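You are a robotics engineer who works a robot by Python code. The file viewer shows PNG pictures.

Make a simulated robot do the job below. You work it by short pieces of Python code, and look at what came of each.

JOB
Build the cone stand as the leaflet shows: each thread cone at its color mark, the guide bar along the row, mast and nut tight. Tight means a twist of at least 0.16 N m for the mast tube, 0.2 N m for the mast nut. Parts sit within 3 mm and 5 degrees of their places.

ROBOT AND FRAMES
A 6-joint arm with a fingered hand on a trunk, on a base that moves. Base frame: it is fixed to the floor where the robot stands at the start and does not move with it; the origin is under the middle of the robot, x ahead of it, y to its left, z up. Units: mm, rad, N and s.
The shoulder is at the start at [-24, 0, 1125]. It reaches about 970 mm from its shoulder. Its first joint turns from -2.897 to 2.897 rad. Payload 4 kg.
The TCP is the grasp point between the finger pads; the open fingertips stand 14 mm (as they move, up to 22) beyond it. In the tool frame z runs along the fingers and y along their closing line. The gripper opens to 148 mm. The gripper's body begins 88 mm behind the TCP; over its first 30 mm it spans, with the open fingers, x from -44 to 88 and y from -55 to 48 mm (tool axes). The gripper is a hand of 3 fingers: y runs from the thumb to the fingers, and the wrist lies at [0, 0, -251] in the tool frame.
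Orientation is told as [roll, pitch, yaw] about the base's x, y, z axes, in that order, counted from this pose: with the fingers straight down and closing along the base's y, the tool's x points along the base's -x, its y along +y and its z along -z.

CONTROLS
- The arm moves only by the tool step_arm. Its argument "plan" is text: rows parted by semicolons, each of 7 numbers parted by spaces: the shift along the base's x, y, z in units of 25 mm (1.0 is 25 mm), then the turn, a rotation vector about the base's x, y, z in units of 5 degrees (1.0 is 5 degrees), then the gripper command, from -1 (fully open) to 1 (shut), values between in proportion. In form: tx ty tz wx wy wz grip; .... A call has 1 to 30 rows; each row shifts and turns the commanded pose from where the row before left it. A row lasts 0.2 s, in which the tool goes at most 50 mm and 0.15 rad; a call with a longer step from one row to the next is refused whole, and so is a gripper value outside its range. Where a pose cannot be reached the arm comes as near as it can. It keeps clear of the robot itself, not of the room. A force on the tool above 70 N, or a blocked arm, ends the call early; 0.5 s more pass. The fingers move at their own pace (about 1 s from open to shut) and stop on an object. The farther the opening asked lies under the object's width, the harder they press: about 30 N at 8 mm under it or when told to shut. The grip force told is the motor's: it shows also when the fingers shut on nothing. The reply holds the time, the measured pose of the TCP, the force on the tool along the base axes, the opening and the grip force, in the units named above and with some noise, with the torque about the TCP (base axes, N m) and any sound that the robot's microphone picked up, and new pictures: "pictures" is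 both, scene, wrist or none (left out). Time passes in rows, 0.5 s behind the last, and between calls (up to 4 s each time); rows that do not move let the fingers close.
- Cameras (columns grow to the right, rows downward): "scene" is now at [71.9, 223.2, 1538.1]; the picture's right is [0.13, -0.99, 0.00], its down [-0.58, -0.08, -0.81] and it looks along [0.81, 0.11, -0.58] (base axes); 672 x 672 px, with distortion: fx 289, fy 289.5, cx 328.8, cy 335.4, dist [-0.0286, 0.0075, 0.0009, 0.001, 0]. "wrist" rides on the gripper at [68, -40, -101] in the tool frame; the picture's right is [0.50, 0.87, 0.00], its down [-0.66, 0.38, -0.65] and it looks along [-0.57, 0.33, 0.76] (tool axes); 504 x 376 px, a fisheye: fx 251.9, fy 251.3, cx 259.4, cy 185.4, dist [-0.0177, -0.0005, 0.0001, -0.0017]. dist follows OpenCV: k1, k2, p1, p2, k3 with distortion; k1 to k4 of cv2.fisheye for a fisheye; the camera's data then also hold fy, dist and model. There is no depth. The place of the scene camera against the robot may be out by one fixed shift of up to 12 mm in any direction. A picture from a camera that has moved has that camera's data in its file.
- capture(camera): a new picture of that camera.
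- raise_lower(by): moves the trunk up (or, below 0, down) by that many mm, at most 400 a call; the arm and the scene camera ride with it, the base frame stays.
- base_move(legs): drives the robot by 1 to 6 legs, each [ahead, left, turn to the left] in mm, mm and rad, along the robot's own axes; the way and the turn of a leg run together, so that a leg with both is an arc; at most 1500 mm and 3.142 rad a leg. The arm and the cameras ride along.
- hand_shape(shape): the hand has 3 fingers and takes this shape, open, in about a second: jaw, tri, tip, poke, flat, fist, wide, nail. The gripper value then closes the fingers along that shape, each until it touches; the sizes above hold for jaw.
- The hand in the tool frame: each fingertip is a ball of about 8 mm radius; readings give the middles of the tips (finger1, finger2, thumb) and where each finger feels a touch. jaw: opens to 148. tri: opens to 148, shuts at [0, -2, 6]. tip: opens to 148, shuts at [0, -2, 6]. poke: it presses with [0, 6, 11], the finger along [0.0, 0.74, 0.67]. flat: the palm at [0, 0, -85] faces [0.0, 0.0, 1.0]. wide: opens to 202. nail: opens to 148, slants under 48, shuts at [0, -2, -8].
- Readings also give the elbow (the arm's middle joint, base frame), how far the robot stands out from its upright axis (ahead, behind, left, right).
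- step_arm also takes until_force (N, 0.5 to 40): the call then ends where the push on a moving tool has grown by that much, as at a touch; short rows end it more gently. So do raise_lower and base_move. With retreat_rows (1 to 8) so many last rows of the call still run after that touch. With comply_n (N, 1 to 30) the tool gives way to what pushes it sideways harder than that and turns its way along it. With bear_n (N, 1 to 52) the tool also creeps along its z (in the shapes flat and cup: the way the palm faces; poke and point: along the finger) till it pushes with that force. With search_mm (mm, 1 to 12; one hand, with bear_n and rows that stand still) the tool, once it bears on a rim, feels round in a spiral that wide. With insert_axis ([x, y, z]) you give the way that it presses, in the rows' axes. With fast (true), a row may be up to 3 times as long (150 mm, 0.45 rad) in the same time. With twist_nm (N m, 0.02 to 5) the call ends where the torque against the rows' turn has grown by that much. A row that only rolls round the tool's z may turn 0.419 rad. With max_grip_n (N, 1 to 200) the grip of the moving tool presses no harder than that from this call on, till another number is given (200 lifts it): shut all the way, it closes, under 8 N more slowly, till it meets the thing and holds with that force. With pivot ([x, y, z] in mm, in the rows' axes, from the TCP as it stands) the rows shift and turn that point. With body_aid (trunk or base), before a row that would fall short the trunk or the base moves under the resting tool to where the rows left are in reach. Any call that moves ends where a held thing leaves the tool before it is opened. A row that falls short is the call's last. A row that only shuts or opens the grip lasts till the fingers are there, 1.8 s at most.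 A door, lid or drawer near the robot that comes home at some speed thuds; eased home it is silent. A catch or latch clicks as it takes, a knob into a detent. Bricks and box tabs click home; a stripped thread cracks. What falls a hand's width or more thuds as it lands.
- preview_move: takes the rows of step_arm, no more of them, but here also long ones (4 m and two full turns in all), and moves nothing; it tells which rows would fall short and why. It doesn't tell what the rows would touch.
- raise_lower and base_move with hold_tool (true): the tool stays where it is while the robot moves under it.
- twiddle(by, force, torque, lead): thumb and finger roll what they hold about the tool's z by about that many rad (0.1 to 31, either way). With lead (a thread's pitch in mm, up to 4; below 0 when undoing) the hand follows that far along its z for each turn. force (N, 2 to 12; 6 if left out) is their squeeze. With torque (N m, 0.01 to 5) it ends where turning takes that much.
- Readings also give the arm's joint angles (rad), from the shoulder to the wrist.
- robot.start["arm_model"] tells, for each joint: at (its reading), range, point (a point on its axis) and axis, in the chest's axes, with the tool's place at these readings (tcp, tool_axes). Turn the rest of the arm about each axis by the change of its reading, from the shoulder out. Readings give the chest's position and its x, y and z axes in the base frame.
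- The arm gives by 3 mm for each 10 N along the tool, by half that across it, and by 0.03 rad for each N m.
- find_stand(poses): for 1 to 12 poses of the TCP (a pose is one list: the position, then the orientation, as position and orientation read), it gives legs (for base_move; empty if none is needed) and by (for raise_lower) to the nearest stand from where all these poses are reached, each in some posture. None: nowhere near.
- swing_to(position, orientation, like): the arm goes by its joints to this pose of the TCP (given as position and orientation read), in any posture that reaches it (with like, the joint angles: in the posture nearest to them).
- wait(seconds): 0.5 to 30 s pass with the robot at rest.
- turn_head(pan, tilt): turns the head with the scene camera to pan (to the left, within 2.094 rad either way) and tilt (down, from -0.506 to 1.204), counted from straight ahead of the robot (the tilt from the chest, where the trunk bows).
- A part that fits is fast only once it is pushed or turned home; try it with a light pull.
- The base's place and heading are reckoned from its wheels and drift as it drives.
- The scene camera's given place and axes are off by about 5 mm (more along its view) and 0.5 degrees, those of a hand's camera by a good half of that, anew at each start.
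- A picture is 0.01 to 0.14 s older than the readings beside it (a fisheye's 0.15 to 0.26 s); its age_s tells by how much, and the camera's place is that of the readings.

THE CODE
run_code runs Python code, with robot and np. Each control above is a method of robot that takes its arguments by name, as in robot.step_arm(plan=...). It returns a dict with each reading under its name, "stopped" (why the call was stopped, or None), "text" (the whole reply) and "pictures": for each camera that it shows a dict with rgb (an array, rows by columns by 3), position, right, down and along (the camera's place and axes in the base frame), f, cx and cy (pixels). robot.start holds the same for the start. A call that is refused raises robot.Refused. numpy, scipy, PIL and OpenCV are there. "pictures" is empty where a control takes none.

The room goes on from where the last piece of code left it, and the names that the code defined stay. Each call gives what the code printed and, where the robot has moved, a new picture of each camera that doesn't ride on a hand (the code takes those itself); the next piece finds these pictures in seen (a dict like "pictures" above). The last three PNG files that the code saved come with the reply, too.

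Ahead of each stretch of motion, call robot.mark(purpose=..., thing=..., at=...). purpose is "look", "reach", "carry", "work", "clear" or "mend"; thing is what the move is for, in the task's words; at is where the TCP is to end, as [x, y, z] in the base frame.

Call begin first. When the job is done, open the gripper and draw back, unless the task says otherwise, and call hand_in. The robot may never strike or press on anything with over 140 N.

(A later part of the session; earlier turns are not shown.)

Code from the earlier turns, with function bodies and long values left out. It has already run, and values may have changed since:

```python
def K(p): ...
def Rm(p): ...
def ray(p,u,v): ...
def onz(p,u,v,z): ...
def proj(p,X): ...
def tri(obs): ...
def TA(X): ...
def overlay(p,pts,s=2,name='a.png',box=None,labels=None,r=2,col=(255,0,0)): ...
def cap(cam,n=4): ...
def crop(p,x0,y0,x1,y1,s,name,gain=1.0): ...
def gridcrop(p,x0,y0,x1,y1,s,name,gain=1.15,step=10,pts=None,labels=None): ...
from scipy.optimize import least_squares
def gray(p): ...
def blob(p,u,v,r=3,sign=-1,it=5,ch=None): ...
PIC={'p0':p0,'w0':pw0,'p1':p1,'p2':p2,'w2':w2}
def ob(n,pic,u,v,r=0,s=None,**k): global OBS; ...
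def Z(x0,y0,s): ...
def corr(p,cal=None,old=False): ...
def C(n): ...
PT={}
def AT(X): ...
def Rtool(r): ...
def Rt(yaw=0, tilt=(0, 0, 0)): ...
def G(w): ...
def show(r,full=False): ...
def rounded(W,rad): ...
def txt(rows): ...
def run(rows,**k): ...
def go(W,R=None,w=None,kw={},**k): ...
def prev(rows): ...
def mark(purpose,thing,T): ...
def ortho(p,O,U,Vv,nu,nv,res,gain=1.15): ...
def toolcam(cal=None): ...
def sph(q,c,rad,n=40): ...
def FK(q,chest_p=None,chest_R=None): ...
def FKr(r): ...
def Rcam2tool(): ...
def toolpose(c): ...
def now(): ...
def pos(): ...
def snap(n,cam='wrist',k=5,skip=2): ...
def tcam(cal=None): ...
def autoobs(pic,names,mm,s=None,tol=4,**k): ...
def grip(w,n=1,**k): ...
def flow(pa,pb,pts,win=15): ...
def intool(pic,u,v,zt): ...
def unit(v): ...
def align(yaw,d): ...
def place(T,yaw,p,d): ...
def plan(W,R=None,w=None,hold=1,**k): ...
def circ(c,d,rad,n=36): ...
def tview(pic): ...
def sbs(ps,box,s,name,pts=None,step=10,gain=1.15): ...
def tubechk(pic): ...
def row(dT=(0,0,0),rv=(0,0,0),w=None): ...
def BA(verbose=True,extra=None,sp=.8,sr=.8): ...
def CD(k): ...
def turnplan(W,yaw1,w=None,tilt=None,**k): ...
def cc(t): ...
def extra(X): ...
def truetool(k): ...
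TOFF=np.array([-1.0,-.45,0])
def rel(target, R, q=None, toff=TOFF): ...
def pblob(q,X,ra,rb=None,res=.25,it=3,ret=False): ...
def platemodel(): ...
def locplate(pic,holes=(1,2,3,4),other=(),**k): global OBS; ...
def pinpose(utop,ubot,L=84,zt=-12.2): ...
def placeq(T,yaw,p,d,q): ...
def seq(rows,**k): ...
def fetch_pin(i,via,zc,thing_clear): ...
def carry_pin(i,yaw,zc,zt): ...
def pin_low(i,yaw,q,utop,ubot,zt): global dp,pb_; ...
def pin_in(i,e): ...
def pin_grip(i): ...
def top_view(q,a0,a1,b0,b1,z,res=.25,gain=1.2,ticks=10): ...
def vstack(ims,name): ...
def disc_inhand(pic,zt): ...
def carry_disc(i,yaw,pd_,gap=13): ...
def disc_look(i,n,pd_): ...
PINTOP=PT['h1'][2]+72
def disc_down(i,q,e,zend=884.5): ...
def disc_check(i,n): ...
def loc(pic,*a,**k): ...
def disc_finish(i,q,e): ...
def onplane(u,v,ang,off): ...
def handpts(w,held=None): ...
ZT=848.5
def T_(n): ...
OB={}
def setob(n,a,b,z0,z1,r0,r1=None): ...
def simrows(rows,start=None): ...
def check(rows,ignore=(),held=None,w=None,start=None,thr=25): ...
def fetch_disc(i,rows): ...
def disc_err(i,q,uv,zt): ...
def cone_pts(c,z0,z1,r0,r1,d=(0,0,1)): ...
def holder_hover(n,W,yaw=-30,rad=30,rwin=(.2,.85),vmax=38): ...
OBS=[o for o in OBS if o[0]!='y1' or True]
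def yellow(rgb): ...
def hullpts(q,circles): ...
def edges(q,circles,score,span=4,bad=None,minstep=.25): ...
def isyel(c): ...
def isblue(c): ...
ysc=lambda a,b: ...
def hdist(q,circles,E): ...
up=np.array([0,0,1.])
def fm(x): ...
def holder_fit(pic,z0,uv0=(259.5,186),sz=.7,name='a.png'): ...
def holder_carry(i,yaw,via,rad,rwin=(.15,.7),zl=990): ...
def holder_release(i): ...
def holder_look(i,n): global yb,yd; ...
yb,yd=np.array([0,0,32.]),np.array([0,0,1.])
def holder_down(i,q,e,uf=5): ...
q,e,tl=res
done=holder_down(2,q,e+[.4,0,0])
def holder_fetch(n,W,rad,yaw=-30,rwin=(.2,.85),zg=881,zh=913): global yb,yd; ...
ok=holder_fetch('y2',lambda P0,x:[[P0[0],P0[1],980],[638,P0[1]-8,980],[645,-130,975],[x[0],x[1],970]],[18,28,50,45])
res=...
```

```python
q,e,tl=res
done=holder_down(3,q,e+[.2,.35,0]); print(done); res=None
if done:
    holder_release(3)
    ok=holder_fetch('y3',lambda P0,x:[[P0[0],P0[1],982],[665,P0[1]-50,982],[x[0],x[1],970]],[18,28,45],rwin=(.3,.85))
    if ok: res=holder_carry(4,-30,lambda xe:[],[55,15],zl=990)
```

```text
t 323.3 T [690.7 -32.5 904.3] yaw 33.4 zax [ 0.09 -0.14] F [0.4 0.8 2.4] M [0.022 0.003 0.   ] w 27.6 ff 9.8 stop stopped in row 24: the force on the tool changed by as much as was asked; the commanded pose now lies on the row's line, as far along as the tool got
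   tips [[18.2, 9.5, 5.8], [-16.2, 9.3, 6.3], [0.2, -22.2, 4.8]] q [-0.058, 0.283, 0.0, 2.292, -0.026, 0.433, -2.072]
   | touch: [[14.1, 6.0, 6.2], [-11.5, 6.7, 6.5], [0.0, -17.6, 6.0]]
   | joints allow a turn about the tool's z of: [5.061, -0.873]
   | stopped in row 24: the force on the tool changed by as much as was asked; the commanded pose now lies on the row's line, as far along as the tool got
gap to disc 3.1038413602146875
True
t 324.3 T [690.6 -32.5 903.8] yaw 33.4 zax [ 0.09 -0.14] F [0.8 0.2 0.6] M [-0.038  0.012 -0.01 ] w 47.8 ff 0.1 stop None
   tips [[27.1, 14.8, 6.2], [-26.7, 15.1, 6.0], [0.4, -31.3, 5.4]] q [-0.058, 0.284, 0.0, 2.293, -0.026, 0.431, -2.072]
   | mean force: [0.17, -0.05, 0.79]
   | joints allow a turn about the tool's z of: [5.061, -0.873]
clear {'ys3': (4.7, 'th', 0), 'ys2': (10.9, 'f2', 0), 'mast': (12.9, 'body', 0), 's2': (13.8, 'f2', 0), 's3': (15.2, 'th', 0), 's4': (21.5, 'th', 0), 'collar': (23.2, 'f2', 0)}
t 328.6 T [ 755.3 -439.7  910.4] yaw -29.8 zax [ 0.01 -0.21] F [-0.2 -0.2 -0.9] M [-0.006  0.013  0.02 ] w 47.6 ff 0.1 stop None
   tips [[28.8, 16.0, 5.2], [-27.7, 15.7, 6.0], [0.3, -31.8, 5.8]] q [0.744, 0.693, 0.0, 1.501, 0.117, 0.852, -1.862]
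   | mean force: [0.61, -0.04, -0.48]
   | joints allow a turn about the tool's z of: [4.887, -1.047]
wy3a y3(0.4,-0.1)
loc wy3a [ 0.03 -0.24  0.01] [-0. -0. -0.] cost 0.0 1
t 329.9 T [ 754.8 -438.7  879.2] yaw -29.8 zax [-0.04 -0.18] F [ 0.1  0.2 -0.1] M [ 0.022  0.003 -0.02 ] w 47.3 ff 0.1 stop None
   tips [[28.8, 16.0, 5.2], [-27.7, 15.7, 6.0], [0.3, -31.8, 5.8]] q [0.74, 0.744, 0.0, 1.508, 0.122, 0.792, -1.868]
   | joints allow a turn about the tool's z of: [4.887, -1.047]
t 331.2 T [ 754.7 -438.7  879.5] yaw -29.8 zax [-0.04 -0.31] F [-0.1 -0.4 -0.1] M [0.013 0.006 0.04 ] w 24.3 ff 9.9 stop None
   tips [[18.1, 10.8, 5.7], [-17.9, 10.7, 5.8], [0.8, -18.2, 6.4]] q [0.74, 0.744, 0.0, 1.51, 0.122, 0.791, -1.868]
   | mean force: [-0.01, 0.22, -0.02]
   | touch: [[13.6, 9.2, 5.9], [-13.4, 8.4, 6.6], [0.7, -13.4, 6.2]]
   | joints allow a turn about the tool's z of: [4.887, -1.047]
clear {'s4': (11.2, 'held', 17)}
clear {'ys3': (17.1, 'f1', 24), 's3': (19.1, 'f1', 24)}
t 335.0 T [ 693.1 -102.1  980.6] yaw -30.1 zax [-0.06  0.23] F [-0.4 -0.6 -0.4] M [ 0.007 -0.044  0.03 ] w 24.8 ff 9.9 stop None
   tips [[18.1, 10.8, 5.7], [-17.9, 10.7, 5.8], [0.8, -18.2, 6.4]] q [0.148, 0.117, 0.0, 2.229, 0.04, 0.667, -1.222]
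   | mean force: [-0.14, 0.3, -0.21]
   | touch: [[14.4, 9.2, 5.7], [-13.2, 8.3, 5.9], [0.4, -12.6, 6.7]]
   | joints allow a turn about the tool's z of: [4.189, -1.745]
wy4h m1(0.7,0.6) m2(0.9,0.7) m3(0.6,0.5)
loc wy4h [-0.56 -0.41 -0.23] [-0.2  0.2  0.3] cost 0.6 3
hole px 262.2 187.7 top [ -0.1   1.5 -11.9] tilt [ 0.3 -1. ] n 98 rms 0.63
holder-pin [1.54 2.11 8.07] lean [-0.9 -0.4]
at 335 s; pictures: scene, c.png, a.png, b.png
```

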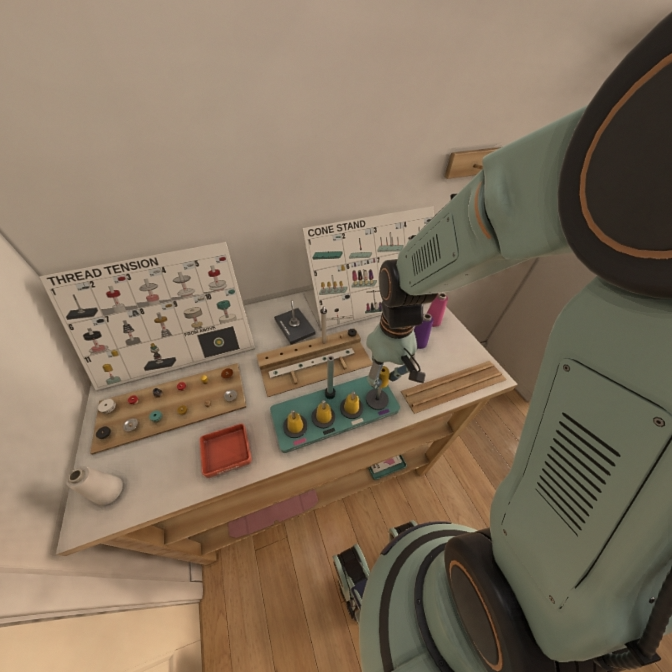

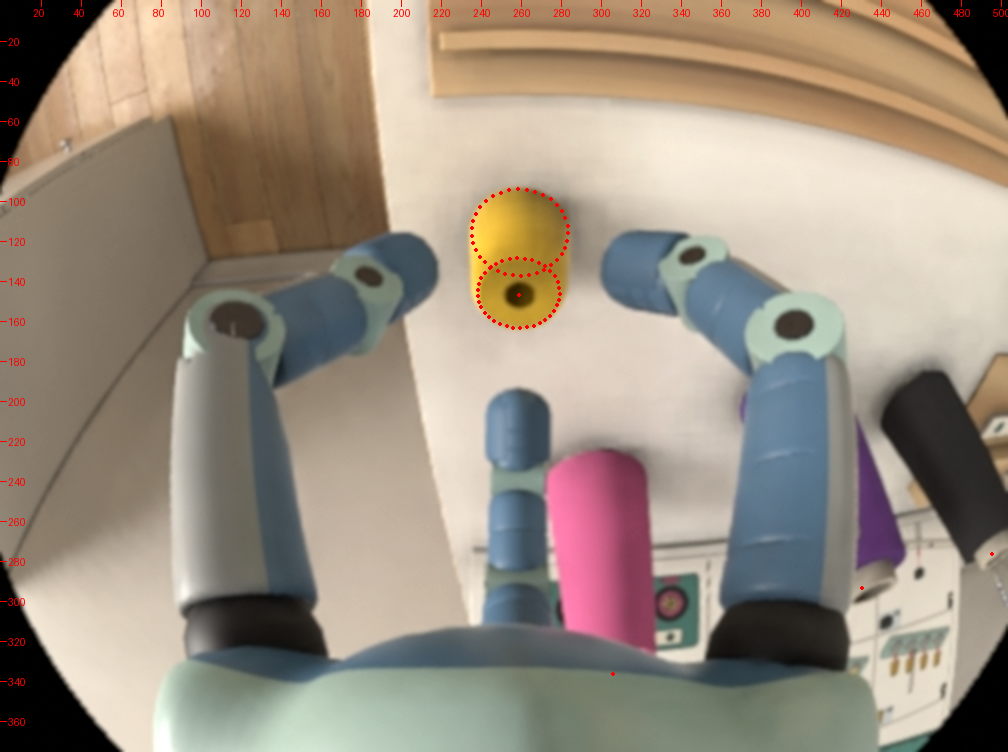

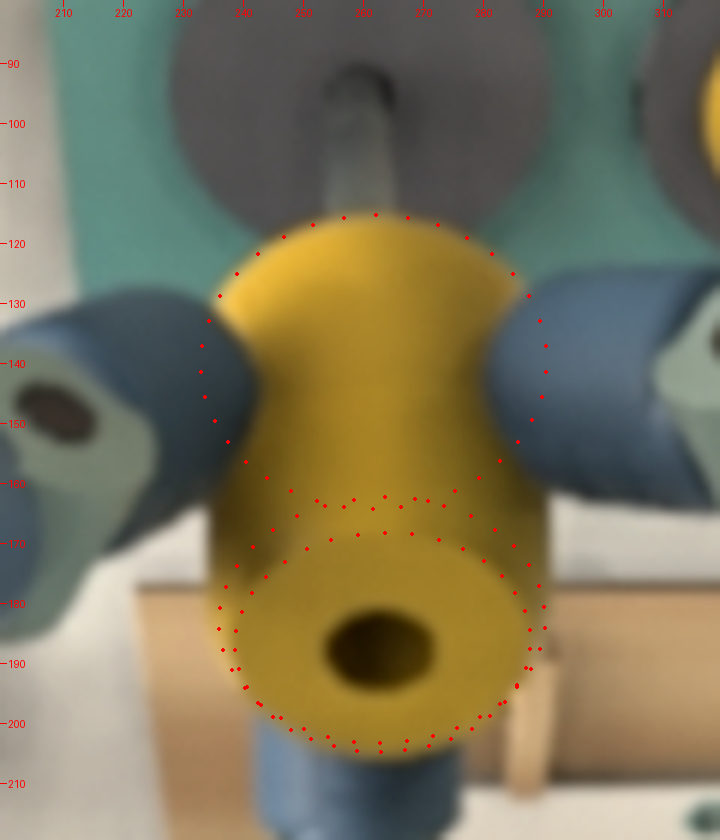

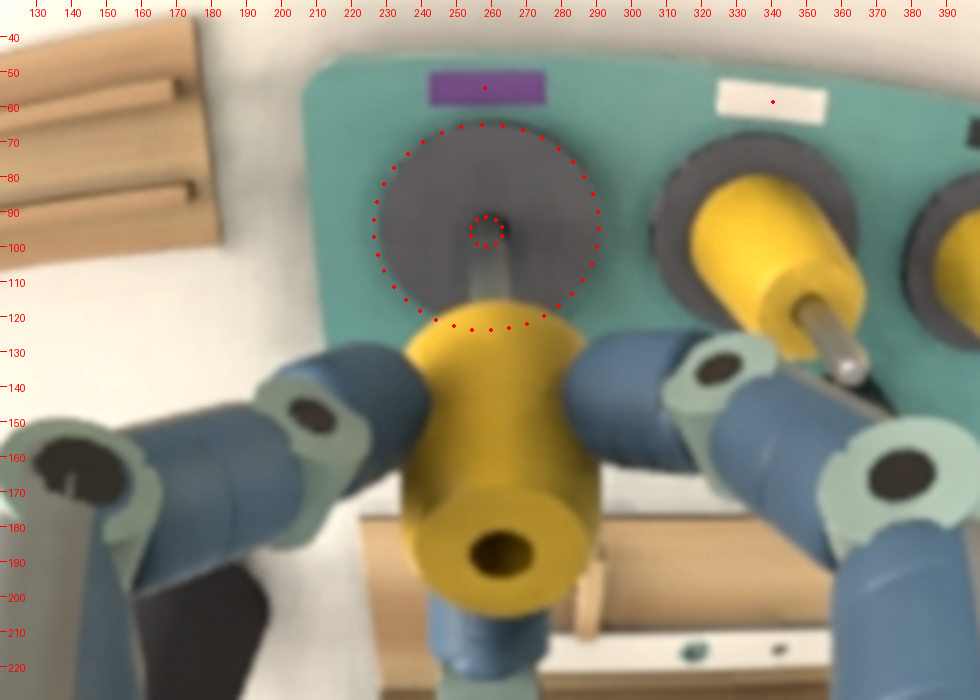

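```python
q,e,tl=res
done=holder_down(4,q,e+[.4,-.3,0]); print(done)
snap('pc','scene')
sbs([C('p2'),C('p1'),CD('w6'),CD('w2')],[(60,455,130,515),(170,460,220,515),(450,180,504,240),(440,190,480,240)],6,'a.png',gain=1.1)
gridcrop(loc('wy4a'),0,0,380,215,3.3,'b.png',step=20)
```

```text
t 340.5 T [ 691.8 -106.3  904. ] yaw -30.1 zax [-0.06  0.23] F [-2.6  1.   2.9] M [ 0.063  0.001 -0.01 ] w 25.5 ff 9.9 stop stopped in row 24: the force on the tool changed by as much as was asked; the commanded pose now lies on the row's line, as far along as the tool got
   tips [[18.1, 10.8, 5.7], [-17.9, 10.7, 5.8], [0.2, -18.0, 5.0]] q [0.154, 0.295, 0.0, 2.276, 0.059, 0.443, -1.251]
   | touch: [[13.8, 9.4, 5.6], [-13.4, 9.7, 6.1], [0.2, -13.1, 6.0]]
   | joints allow a turn about the tool's z of: [4.189, -1.745]
   | stopped in row 24: the force on the tool changed by as much as was asked; the commanded pose now lies on the row's line, as far along as the tool got
gap to disc 0.9711778104675659
True
loc wy4a [-0.3  -0.49 -0.13] [-0.1  0.1 -0.1] cost 0.1 1
at 341 s; pictures: scene, d.png, a.png, b.png
```

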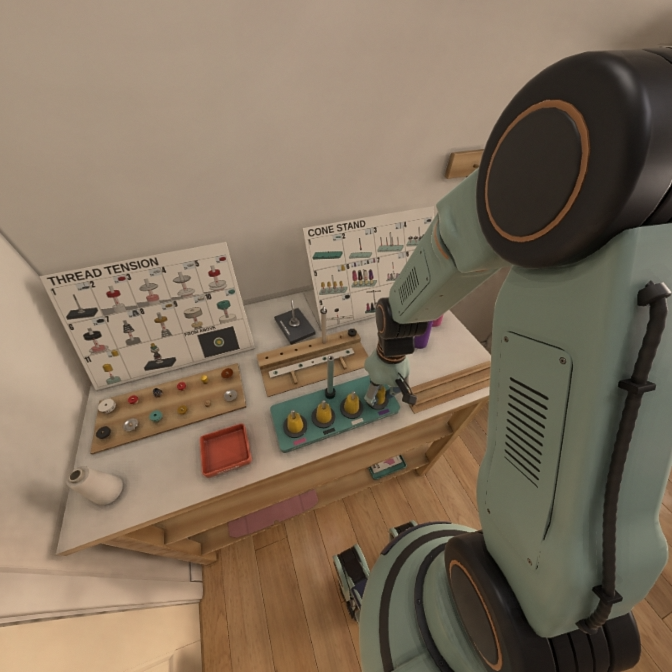

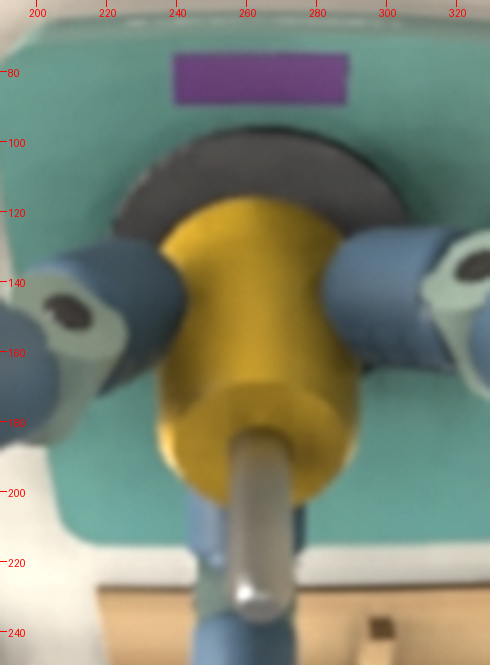

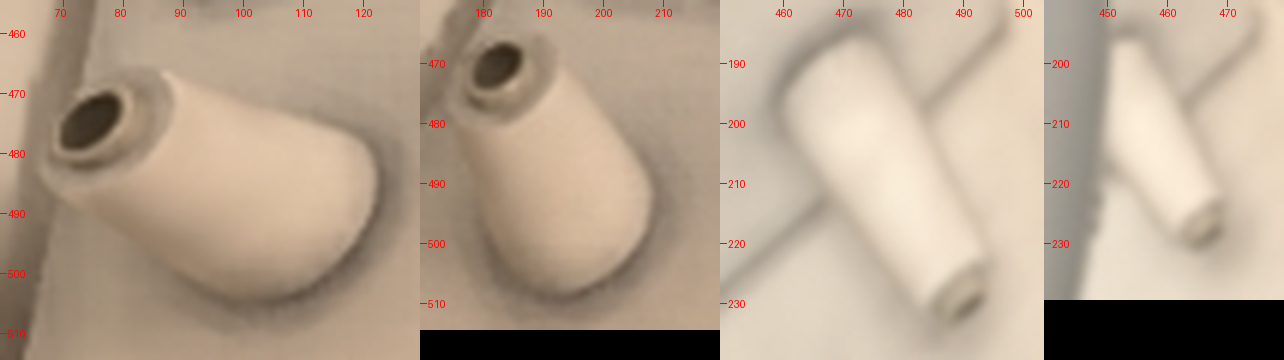

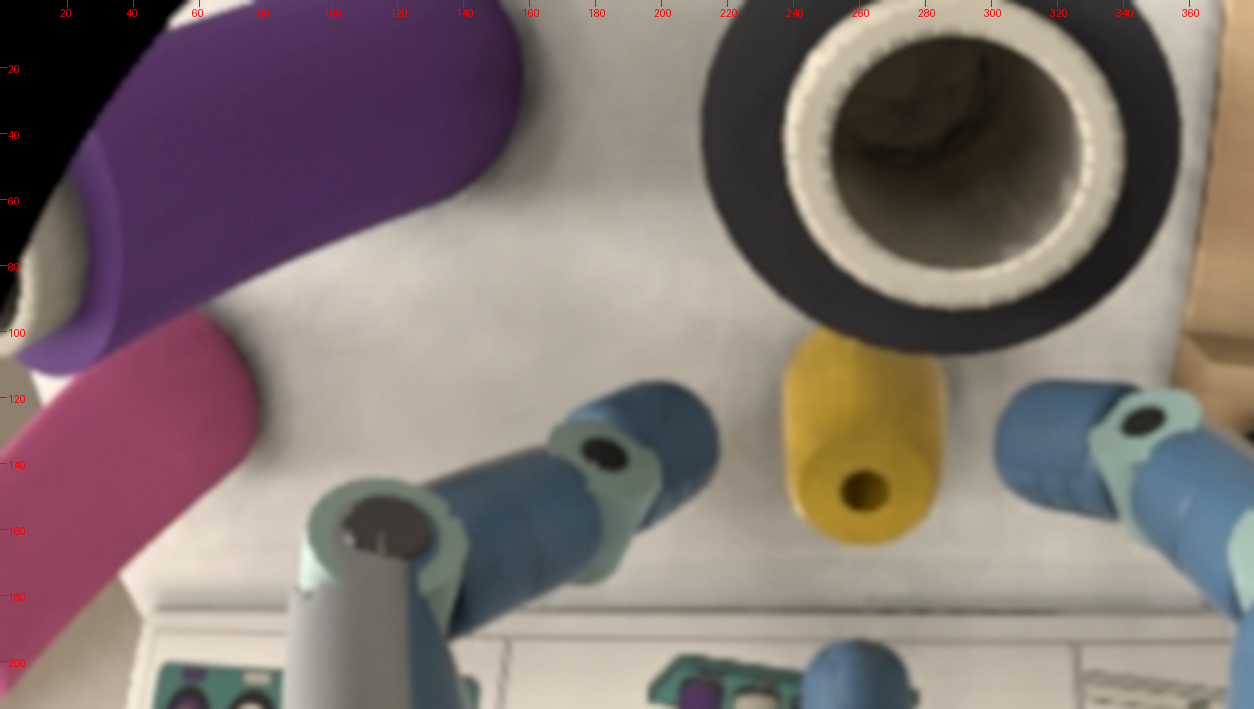

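```python
for k,uv in dict(p2=(74.5,474.7),p1=(182.4,470.2),w6=(489.7,229.3),w2=(466.5,227.8),p0=(168.3,403.3)).items(): ob('white',k,*uv,s=.6)
ob('black','wy4a',288.8,45.2,s=1); ob('black','wy1b',317.5,312.5,s=1); ob('purple','wy1b',164,303.5,s=1.2); ob('purple','wy2a',351,311,s=1.5); ob('purple','p1',573.7,460.3,s=1); ob('pink','p1',601.8,440.5,s=1); ob('pink','w12',21,270,s=2)
ob('pink','p2',*blob(PIC['p3'],441.5,294.7,3) if False else (441.6,294.9),s=1)
_ex=extra
def extra2(X):
    e=[(X[a][2]-X['h1'][2])/.2 for a in('h2','h3','h4')]+[(X[a][2]-X['d1'][2])/.3 for a in('d2','d3','d4')]+[(X[a][2]-X['y2'][2])/.3 for a in('y1old','y3','y4')]
    e+=list((X['mtop']-X['stud'])[:2]/.6)+list((X['mcol']-X['stud'])[:2]/.2)
    e+=[(X[a][2]-X['pin1'][2])/.2 for a in('pin2','pin3','pin4')]+[(X[a][2]-X['pb1'][2])/.2 for a in('pb2','pb3','pb4')]
    for i in '1234': e+=list((X['pin'+i]-X['pb'+i])[:2]/1.0)
    for k in('pb','h'): e+=list((X[k+'1']-2*X[k+'2']+X[k+'3'])[:2]/.2)+list((X[k+'2']-2*X[k+'3']+X[k+'4'])[:2]/.2)
    e+=[(X[a][2]-X['black'][2])/.2 for a in('white','purple','pink')]
    return e
OBS=[o for o in OBS if not(o[1] in('wd1b','wy1c') )]
BA(['black','white','purple','pink','h1','h4','stud','mtop','rodtip','nut','bar','e1','e4'],extra2); platemodel()
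print('table left edge',TA(onz(C('p2'),57,552,ZT)),TA(onz(C('p2'),85,400,ZT)),'wall foot',TA(onz(C('p2'),203,600,0)),TA(onz(C('p1'),213,625,0)))
def conec(top,d,M): return [(top+d*M[0],d,M[1]),(top+d*M[3],d,M[2]),(top,d,10.8)]
dn=np.array([0,0,-1.]); data=[]
def ccol(name):
    def f(a,b):
        if name=='black': return a.sum()<200 and b.sum()>380
        if name=='purple': return a[2]>a[1]*1.4 and a[0]>a[1]*1.2 and b[1]>.8*b[0] and b.sum()>300
        if name=='pink': return a[0]>a[1]*1.6 and b[1]>.8*b[0] and b.sum()>300
    return f
M0=[PT['black'][2]-ZT,26,16,8]
for k,n in (('wy1b','black'),('wy1b','purple'),('w6','black'),('wy2a','purple'),('wy3a','black'),('w2','black'),('w10','black')):
    qq=CD(k); data.append((qq,n,edges(qq,conec(PT[n],dn,M0),ccol(n),span=5)))
s=least_squares(lambda x:np.concatenate([hdist(qq,conec(PT[n],dn,x),E) for qq,n,E in data]),M0,loss='soft_l1',f_scale=.5); CM=s.x; print(CM,np.std(s.fun),len(s.fun))
sbs([CD('wy1b'),CD('wy3a')],[(130,160,370,330),(260,170,504,340)],3,'a.png',sum([circ(*c) for n in('black','purple','pink') for c in conec(PT[n],dn,CM)],[]),20)
```

```text
cal [ 0.5  1.   0.5  1.9 -1.2 -3.5] sd [0.3 1.1 1.3 1.  0.9 0.8] cost 89.2 n 472
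  off e1 w2 [ 0.64 -0.58]
bar [861.7  10.4 858.4] [0.3 0.3 1.7]
black [ 839.9 -210.8  959.6] [0.5 0.4 1.8]
e1 [860.9 115.3 859. ] [0.3 0.3 1.7]
e4 [862.6 -94.7 858.6] [0.3 0.3 1.7]
h1 [691.3 106.3 868.6] [0.3 0.3 1.7]
h4 [ 693.1 -103.6  868.6] [0.3 0.3 1.7]
mtop [ 744.4    2.  1018.8] [0.6 0.4 1.7]
nut [ 912.5 -128.   881.3] [0.4 0.3 1.7]
pink [ 893.4 -399.7  959.6] [1.5 1.1 1.8]
purple [ 832.8 -309.3  959.6] [1.1 0.7 1.8]
rodtip [ 911.5  -40.3 1005.2] [0.6 0.8 1.8]
stud [744.1   2.1 880.7] [0.4 0.4 1.8]
white [691.1 506.5 959.6] [0.9 1.3 1.8]
table left edge [610.22394429 585.26657336 848.5       ] [945.33335492 595.35471694 848.5       ] wall foot [524.21879034 595.20308117   0.        ] [598.4785039  631.14993049   0.        ]
[107.63784607  27.03621861  17.72113758  10.58955463] 1.083245544205814 758
at 341 s; pictures: a.png
```

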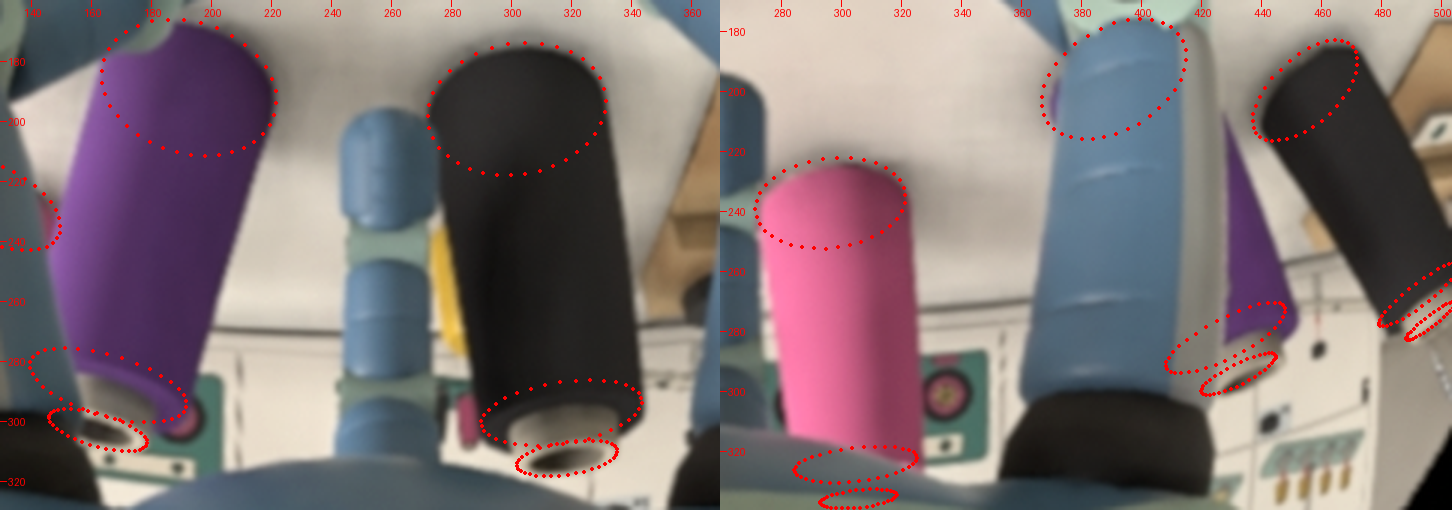

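```python
for n in('black','purple','pink','white'): setob(n,*T_(n)[:2],ZT,960,27.5,17)
setob('wall',700,600+5000,0,3000,5000)
holder_release(4)
def cone_hover(n,W,rad,yaw=-30,zg=935,zh=984,vmax=40,rwin=(.2,.85),thr=3):
    Y=T_(n); R=Rt(yaw); x=TA(AT([Y[0],Y[1],zh])-R@TOFF); P0=pos()
    rows=plan(W(P0,x)+[x],R,64,rad=rad,rwin=rwin,gwin=(.4,.8),vmax=vmax,acc=9,hold=2)
    pv=robot.preview_move(plan=txt(rows))['text'].split('\n')[0]; print(pv)
    if check(rows+[row([0,0,(zg-zh)/3],w=64)]*3,(n,))<thr or 'every' not in pv: print('not run'); return None
    mark('reach',n+' thread cone',[Y[0],Y[1],zg]); run(rows); pic='w'+n+'a'
    snap(pic); q=loc(pic); u,v=blob(PIC[pic],*proj(q,PT[n])[0],16); top_=onz(q,u,v,PT[n][2]); print('top seen - expected',TA(top_-PT[n]))
    gridcrop(q,120,30,400,260,3.5,'c.png',step=20,pts=sum([circ(*c) for c in conec(top_,dn,CM)],[]))
    return q,top_
res=cone_hover('pink',lambda P0,x:[[P0[0],P0[1],1010],[x[0],x[1],1020]],[50,35])
```

```text
t 341.5 T [ 693.2 -106.8  903.7] yaw -30.1 zax [-0.06  0.23] F [ 0.1 -0.1 -0.3] M [0. 0. 0.] w 46.9 ff 0.1 stop None
   tips [[27.8, 17.1, 6.6], [-26.8, 15.6, 5.3], [0.1, -31.6, 5.9]] q [0.154, 0.297, 0.0, 2.274, 0.059, 0.442, -1.25]
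   | mean force: [-1.12, 0.22, 1.41]
   | joints allow a turn about the tool's z of: [4.189, -1.745]
every row is in reach
clear {'ys4': (4.9, 'f1', 0), 's4': (15.7, 'f1', 0), 'ys3': (16.7, 'f1', 0), 's3': (20.0, 'f1', 0), 'purple': (22.0, 'f1', 20)}
t 345.2 T [ 890.2 -398.1  981.8] yaw -30.0 zax [0.03 0.05] F [-0.1 -0.3 -0.2] M [ 0.016 -0.016  0.06 ] w 62.5 ff 0.1 stop None
   tips [[34.4, 19.5, 5.9], [-34.6, 20.4, 5.3], [0.2, -39.9, 6.5]] q [0.569, 0.824, 0.0, 0.988, 0.077, 1.22, -1.635]
   | mean force: [0.36, 0.2, -0.22]
   | joints allow a turn about the tool's z of: [4.538, -1.396]
loc wpinka no landmarks
top seen - expected [-0.08943061 -0.12779417  0.        ]
at 345 s; pictures: scene, c.png
```

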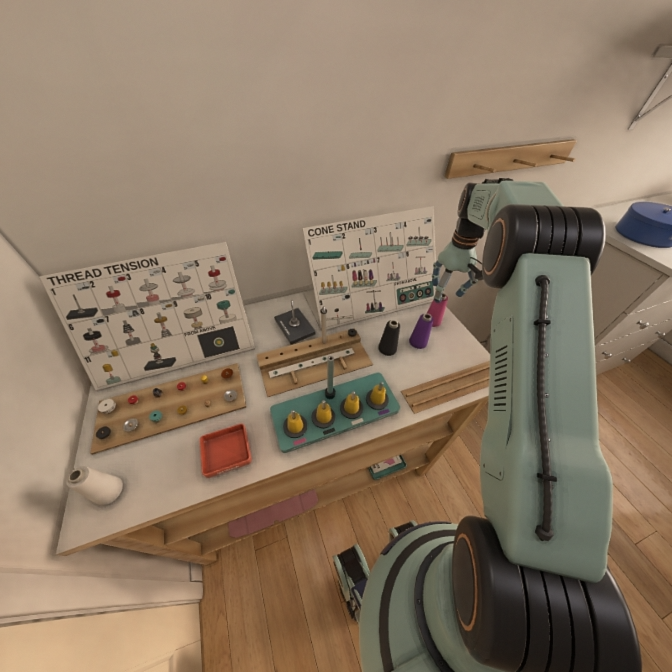

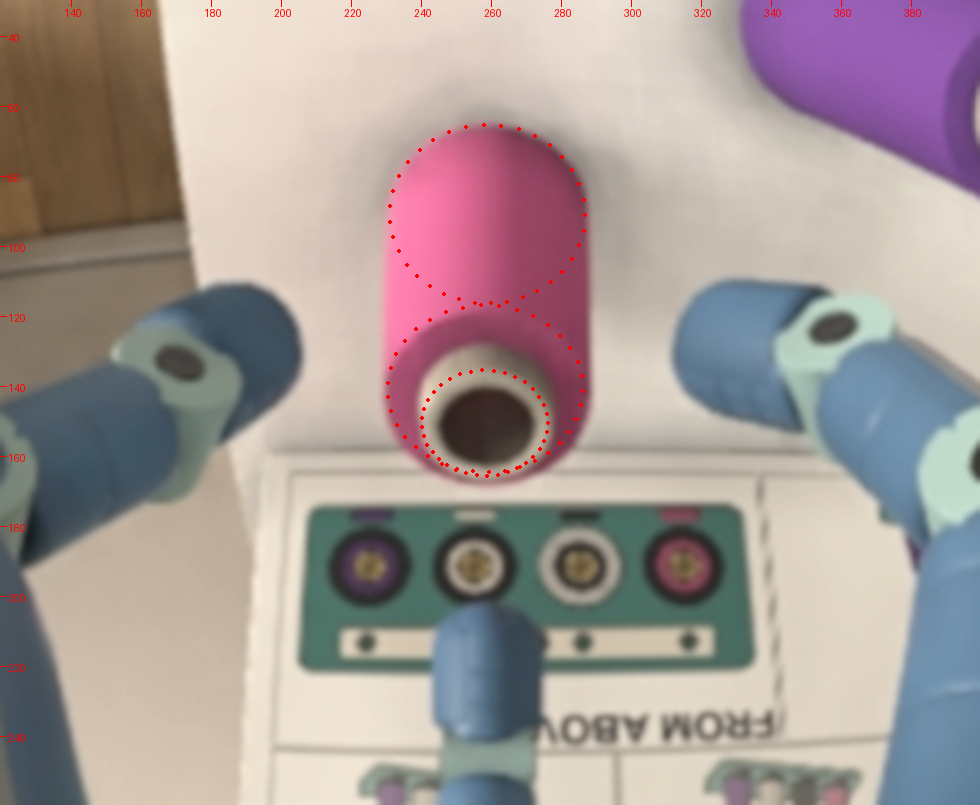

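```python
HCONE=[((r_-4)*np.cos(t),(r_-4)*np.sin(t),z_,4) for r_,z_ in((27,82),(24,50),(21,20),(17.7,-12)) for t in np.linspace(0,6.28,16)]
def cone_grip(n,q,top_,yaw=-30,zg=935):
    Y=TA(top_); R=Rt(yaw); x=rel([Y[0],Y[1],zg],R,q); run(plan([x],R,60,vmax=20,acc=7,hold=1)); zt=pos()[2]-Y[2]
    r=grip(24,2,max_grip_n=15); del OB[n]
    return 32<r['grip_width']<44,zt
def cone_fit(pic,n,zt,name='a.png'):
    q=tview(pic); u,v=blob(PIC[pic],*proj(q,[-1,0,zt])[0],22)
    def mk(x): return conec(x[:3],unit([x[3],x[4],1]),CM)
    def sc(a,b):
        if isblue(b) and b[1]<b[2]+3 and n!='x' and not(b[1]>b[0]*1.15 and b[1]>b[2]): return False
        return np.linalg.norm(a-b)>45 and {'pink':a[0]>a[1]*1.5 and b[0]<b[1]*1.45,'purple':a[2]>a[1]*1.35 and a[0]>a[1]*1.15 and b[0]<b[1]*1.3 and b[2]<b[1]*1.3,'black':a.sum()<190 and b.sum()>a.sum()+70,'white':a.sum()>b.sum()+70 and a[0]>a[2]}[n]
    x=np.r_[onz(q,u,v,zt),0,0]
    for it in range(3):
        E=edges(q,mk(x),sc,span=6 if it==0 else 4)
        if len(E)<5: print('no edges'); break
        s=least_squares(lambda x:np.r_[hdist(q,mk(x),E)/.6/np.sqrt(max(len(E),30)/30),(proj(q,x[:3])[0]-[u,v])/.7,(x[2]-zt)/.6,x[3:]/.08],x,loss='soft_l1'); x=s.x
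    d=unit([x[3],x[4],1]); print('hole px',round(u,1),round(v,1),'top',x[:3].round(1),'tilt',np.degrees(x[3:]).round(1),'n',len(E))
    gridcrop(q,180,40,340,260,4.5,name,pts=sum([circ(*c) for c in mk(x)],[]),gain=1.3)
    return x[:3]+d*111,d
def cone_carry(n,i,zt,W,rad,yaw=-30,vmax=36):
    H=T_('h%d'%i); xe,Re=place([H[0],H[1],PINTOP+10],yaw,[-1,0,zt+111],[0,0,1]); P0=pos()
    rows=plan(W(P0,xe)+[xe],Re,rad=rad,rwin=(.2,.7),vmax=vmax,acc=8,hold=2)
    pv=robot.preview_move(plan=txt(rows))['text'].split('\n')[0]; print(pv,len(rows))
    c=check(rows,(),HCONE,39); c2=check(rows+[row([0,0,-11])]*7,('s%d'%i,'ys%d'%i),HCONE,39)
    if c<5 or c2<5 or 'every' not in pv: print('not run'); return None
    mark('carry',n+' thread cone',[H[0],H[1],960]); run(rows); pic='w'+n+'h'
    snap(pic); q=locplate(pic,()); cb,cd=cone_fit(pic,n,zt)
    xt,Rt_=q['tool']; S=PT['h%d'%i].copy(); S[2]=PINTOP; e=TA(xt+Rt_@cb-S); tl=np.degrees(TA(Rt_@cd)[:2]); print('cone base-pin',e.round(2),'lean',tl.round(1))
    return q,e,tl,cb,cd
ok,zt=cone_grip('pink',*res); print(ok,zt)
if ok: res=cone_carry('pink',1,zt,lambda P0,xe:[[P0[0],P0[1],1065],[760,-250,1068],[680,-110,1058],[680,xe[1]-50,1055],[xe[0],xe[1],1052]],[35,50,50,25,10])
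```

```text
t 346.9 T [ 892.9 -398.4  933.4] yaw -30.0 zax [0.03 0.05] F [ 0.6  0.1 -0.1] M [ 0.01  -0.035  0.02 ] w 59.8 ff 0.2 stop None
   tips [[33.1, 18.7, 5.7], [-34.3, 19.7, 6.1], [0.9, -37.5, 5.9]] q [0.562, 0.887, 0.0, 1.009, 0.079, 1.134, -1.635]
   | joints allow a turn about the tool's z of: [4.538, -1.396]
t 348.1 T [ 893.  -398.4  933. ] yaw -30.0 zax [0.03 0.05] F [-0.4  0.   0.4] M [-0.003 -0.01  -0.03 ] w 38.2 ff 10.2 stop None
   tips [[22.1, 14.9, 5.1], [-23.0, 13.1, 4.5], [-0.2, -25.2, 6.1]] q [0.562, 0.887, 0.0, 1.009, 0.079, 1.134, -1.635]
   | mean force: [0.07, 0.03, 0.13]
   | touch: [[17.5, 12.3, 5.8], [-18.1, 8.4, 6.2], [0.5, -19.7, 6.6]]
   | joints allow a turn about the tool's z of: [4.538, -1.396]
True -24.980955647499854
every row is in reach 26
clear {'s1': (18.5, 'held', 23), 'purple': (20.1, 'held', 7)}
clear {'purple': (20.1, 'held', 7)}
t 353.4 T [ 691.3  106.3 1035.1] yaw -30.0 zax [ 0.15 -0.55] F [ 0.2  0.  -0.8] M [-0.022  0.028  0.   ] w 38.6 ff 14.9 stop None
   tips [[21.6, 13.0, 5.3], [-21.9, 13.5, 5.6], [0.2, -24.1, 5.0]] q [-0.442, 0.084, 0.0, 2.082, -0.087, 0.859, -0.55]
   | mean force: [-0.06, -0.14, -1.13]
   | touch: [[18.2, 11.2, 5.2], [-17.6, 10.0, 5.2], [0.6, -18.9, 4.7]]
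   | joints allow a turn about the tool's z of: [3.491, -2.443]
wpinkh m1(0.9,-0.6) m2(1.1,-0.3) m3(0.7,-1.3)
loc wpinkh [-0.71  0.41 -0.54] [0.4 0.3 0.1] cost 2.0 3
hole px 259.0 210.1 top [  2.   -1.2 -32. ] tilt [-1.   0.4] n 168
cone base-pin [-0.24 -0.52 16.07] lean [ 1.2 -0.6]
at 353 s; pictures: scene, a.png
```

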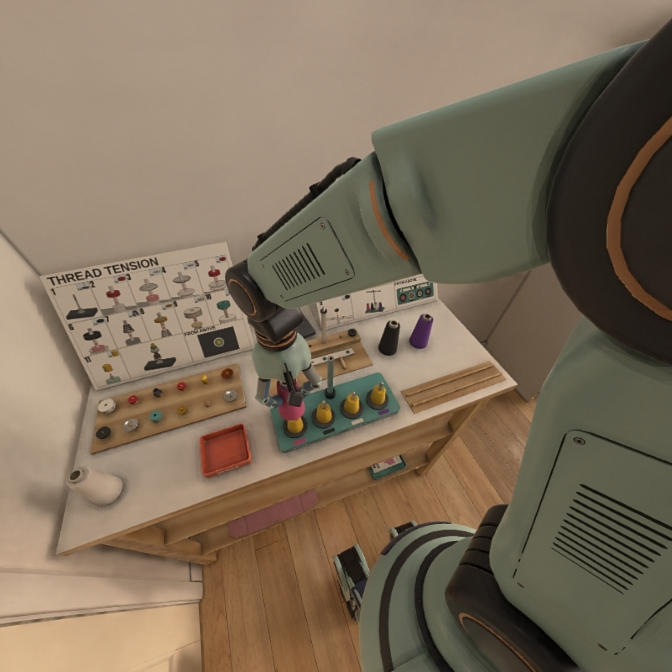

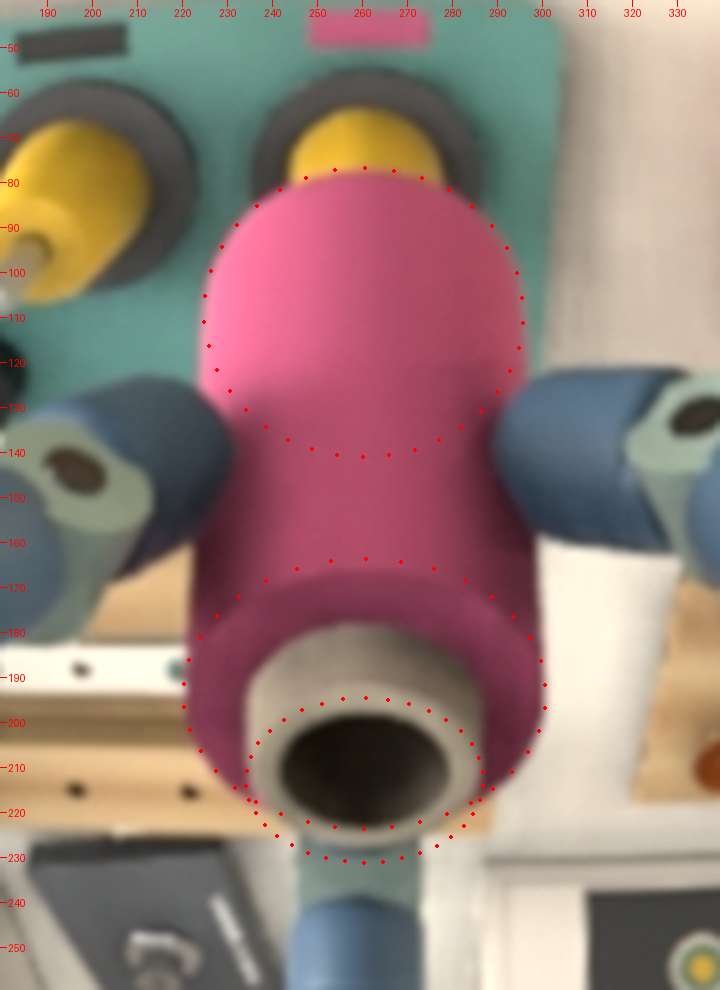

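```python
def cone_down(n,i,e,zt,uf=6):
    z0=pos()[2]; base0=z0-(zt+111); tot=base0-870
    rest=tot-8-14; k=int(np.ceil(rest/5)); steps=[3,5]+[rest/k]*k+[3.5,3,2.5,2.5,2.5]
    rows=[row([-e[0]*.5,-e[1]*.5,-s]) for s in steps[:2]]+[row([0,0,-s]) for s in steps[2:]]
    r=run(rows,until_force=uf); zb=pos()[2]-(zt+111); print('cone base z',zb); return r,zb
q,e,tl,cb,cd=res
r,zb=cone_down('pink',1,e+[1,0,0],zt)
snap('wpinkd'); snap('ppinkd','scene')
sbs([C('wpinkd'),C('ppinkd')],[(150,40,370,270),(255,370,345,455)],4,'a.png',circ(PT['h1']+[0,0,3.5],up,28),20,1.3)
```

```text
t 357.6 T [689.4 107.9 957.7] yaw -30.0 zax [ 0.15 -0.42] F [-0.8  0.2  2. ] M [0.016 0.016 0.03 ] w 38.6 ff 15.3 stop None
   tips [[21.6, 13.0, 5.3], [-21.8, 11.6, 5.0], [0.2, -24.1, 5.0]] q [-0.431, 0.229, 0.0, 2.161, -0.108, 0.637, -0.529]
   | touch: [[17.5, 10.9, 6.1], [-17.5, 9.0, 4.8], [1.3, -20.1, 5.2]]
   | joints allow a turn about the tool's z of: [3.491, -2.443]
cone base z 871.8486191103922
at 358 s; pictures: scene, a.png
```

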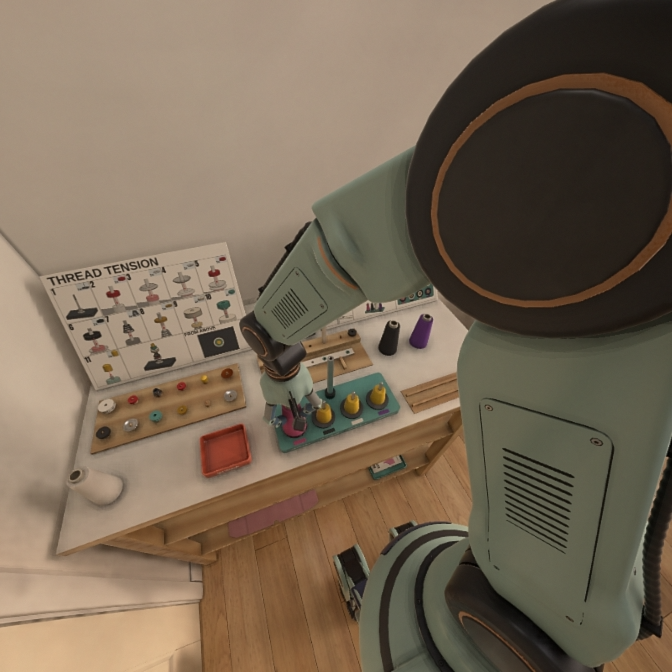

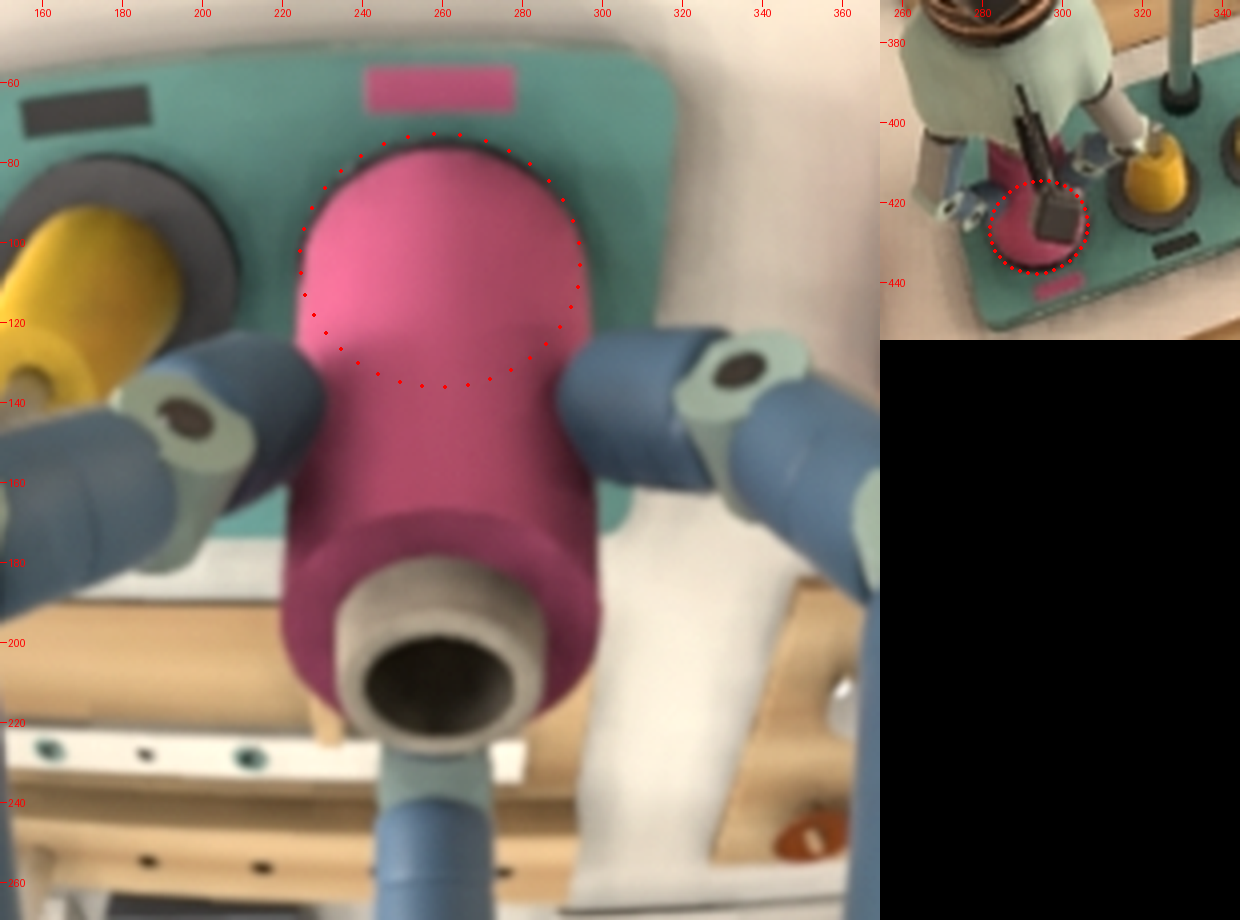

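```python
def cone_release(n,i):
    P0=pos(); mark('clear',n+' thread cone',[P0[0],P0[1],1010]); run([row(w=56)]); setob('c%d'%i,*T_('h%d'%i)[:2],872,984,27.5,17)
def cone_down(n,i,e,zt,uf=6):
    z0=pos()[2]; base0=z0-(zt+111); tot=base0-868
    rest=tot-8-14; k=int(np.ceil(rest/5)); steps=[3,5]+[rest/k]*k+[3.5,3,2.5,2.5,2.5]
    rows=[row([-e[0]*.5,-e[1]*.5,-s]) for s in steps[:2]]+[row([0,0,-s]) for s in steps[2:]]
    r=run(rows,until_force=uf); zb=pos()[2]-(zt+111); print('cone base z',zb)
    snap('w'+n+'d'); gridcrop(C('w'+n+'d'),150,40,370,270,3,'d.png',1.3,20,circ(PT['h%d'%i]+[0,0,3.5],up,28)); return zb<875
cone_release('pink',1)
res=cone_hover('black',lambda P0,x:[[P0[0],P0[1],1048],[x[0],x[1],1048]],[35,55])
```

```text
t 358.7 T [689.  107.3 955.7] yaw -30.0 zax [ 0.15 -0.55] F [-1.2  0.3  0. ] M [-0.025 -0.013  0.   ] w 55.7 ff 0.1 stop None
   tips [[30.9, 18.0, 5.6], [-33.0, 17.4, 5.7], [0.2, -36.1, 6.2]] q [-0.433, 0.23, 0.0, 2.162, -0.108, 0.632, -0.527]
   | mean force: [0.21, 0.09, 1.65]
   | joints allow a turn about the tool's z of: [3.491, -2.443]
every row is in reach
clear {'c1': (5.7, 'th', 0), 'mast': (14.4, 'f1', 8), 's1': (23.4, 'th', 0)}
t 362.6 T [ 839.6 -211.7  983.2] yaw -30.0 zax [ 0.02 -0.08] F [1.  0.5 0. ] M [-0.035  0.022  0.   ] w 61.9 ff 0.1 stop None
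   tips [[33.6, 19.1, 6.0], [-33.5, 19.7, 5.5], [-0.6, -39.4, 5.7]] q [0.312, 0.466, 0.0, 1.634, 0.049, 0.915, -1.384]
   | mean force: [-0.04, -0.06, -0.13]
   | joints allow a turn about the tool's z of: [4.363, -1.571]
loc wblacka no landmarks
top seen - expected [-0.23148687 -0.95593081  0.        ]
at 363 s; pictures: scene, c.png
```

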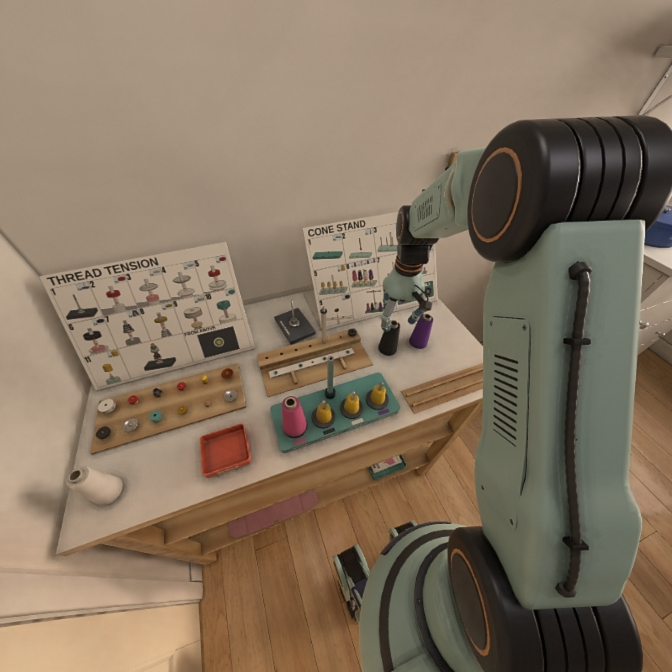

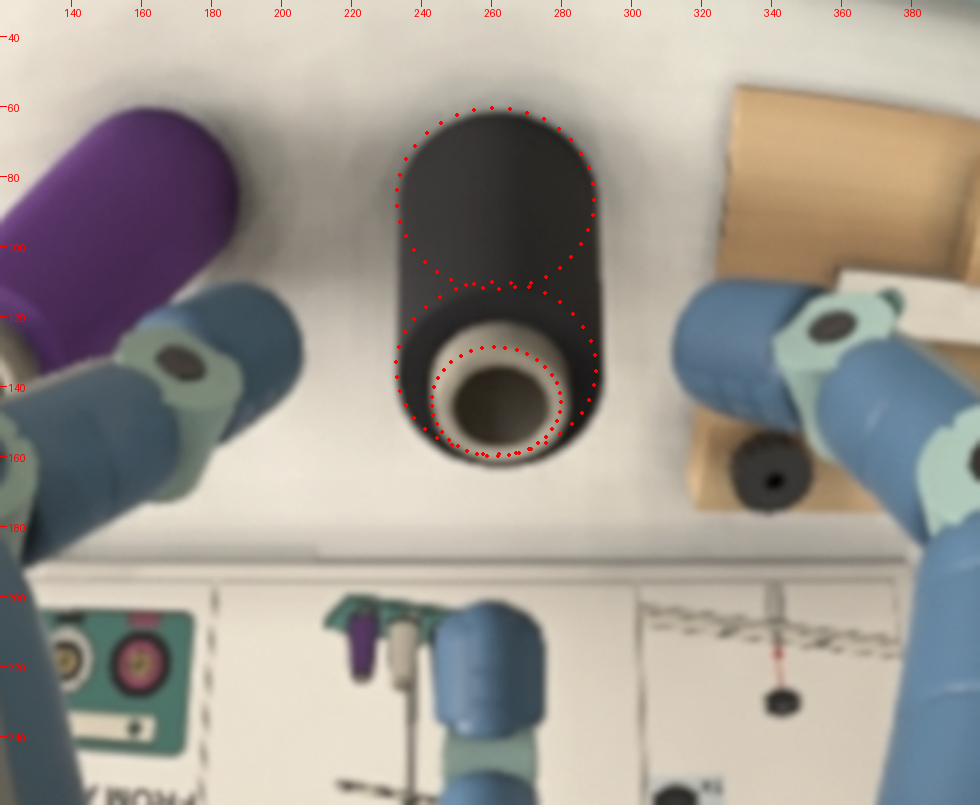

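```python
q,top_=res
ok,zt=cone_grip('black',q,top_+AT([.3,.7,0])); print(ok,zt)
if ok: res=cone_carry('black',2,zt,lambda P0,xe:[[P0[0],P0[1],1020],[685,-90,1056],[682,xe[1]-20,1055],[xe[0],xe[1],1052]],[55,50,15,10])
```

```text
t 363.9 T [ 836.3 -206.   934.9] yaw -30.0 zax [-0.03 -0.05] F [-0.8  0.5 -0.5] M [-0.001  0.063 -0.02 ] w 59.9 ff 0.1 stop None
   tips [[32.4, 19.5, 5.9], [-32.8, 19.0, 5.5], [-0.6, -39.4, 5.7]] q [0.302, 0.531, 0.0, 1.684, 0.052, 0.801, -1.381]
   | joints allow a turn about the tool's z of: [4.363, -1.571]
t 365.3 T [ 836.4 -206.1  935.1] yaw -30.0 zax [ 0.02 -0.08] F [ 1.2 -0.3 -0.5] M [0.038 0.019 0.   ] w 39.9 ff 10.7 stop None
   tips [[20.9, 11.8, 4.4], [-23.2, 14.2, 4.4], [0.4, -27.2, 4.9]] q [0.302, 0.531, 0.0, 1.684, 0.052, 0.801, -1.381]
   | mean force: [0.1, -0.16, 0.2]
   | touch: [[15.6, 9.1, 4.7], [-18.6, 9.6, 6.3], [-0.7, -20.3, 5.8]]
   | joints allow a turn about the tool's z of: [4.363, -1.571]
True -24.438154453755146
every row is in reach 18
clear {'s2': (18.8, 'held', 17), 's4': (20.8, 'held', 8), 'c1': (23.5, 'held', 17)}
clear {'c1': (8.8, 'f1', 24), 'mast': (15.3, 'f2', 23), 's4': (20.8, 'held', 8), 'collar': (24.0, 'held', 24)}
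t 369.0 T [ 691.5   35.7 1035.4] yaw -30.0 zax [-0.39 -0.11] F [-0.2 -0.6 -1.2] M [0.025 0.013 0.01 ] w 39.3 ff 14.2 stop None
   tips [[19.4, 10.5, 4.0], [-22.2, 13.1, 5.2], [0.4, -27.2, 4.9]] q [-0.248, 0.024, 0.0, 2.147, -0.04, 0.848, -0.771]
   | mean force: [0.61, -0.12, -1.22]
   | touch: [[14.7, 8.6, 5.0], [-20.1, 9.0, 5.3], [-0.8, -21.8, 5.7]]
   | joints allow a turn about the tool's z of: [3.665, -2.094]
wblackh m1(0.1,-0.2) m2(0.3,-0.3) m3(-0.1,-0.9)
loc wblackh [ 0.03  0.38 -0.8 ] [0.2 0.1 0.2] cost 1.2 3
hole px 249.8 209.8 top [  1.4  -5.6 -28.3] tilt [-2.4  2.5] n 143
cone base-pin [ 2.31 -3.52 14.36] lean [3.  1.1]
at 369 s; pictures: scene, a.png
```

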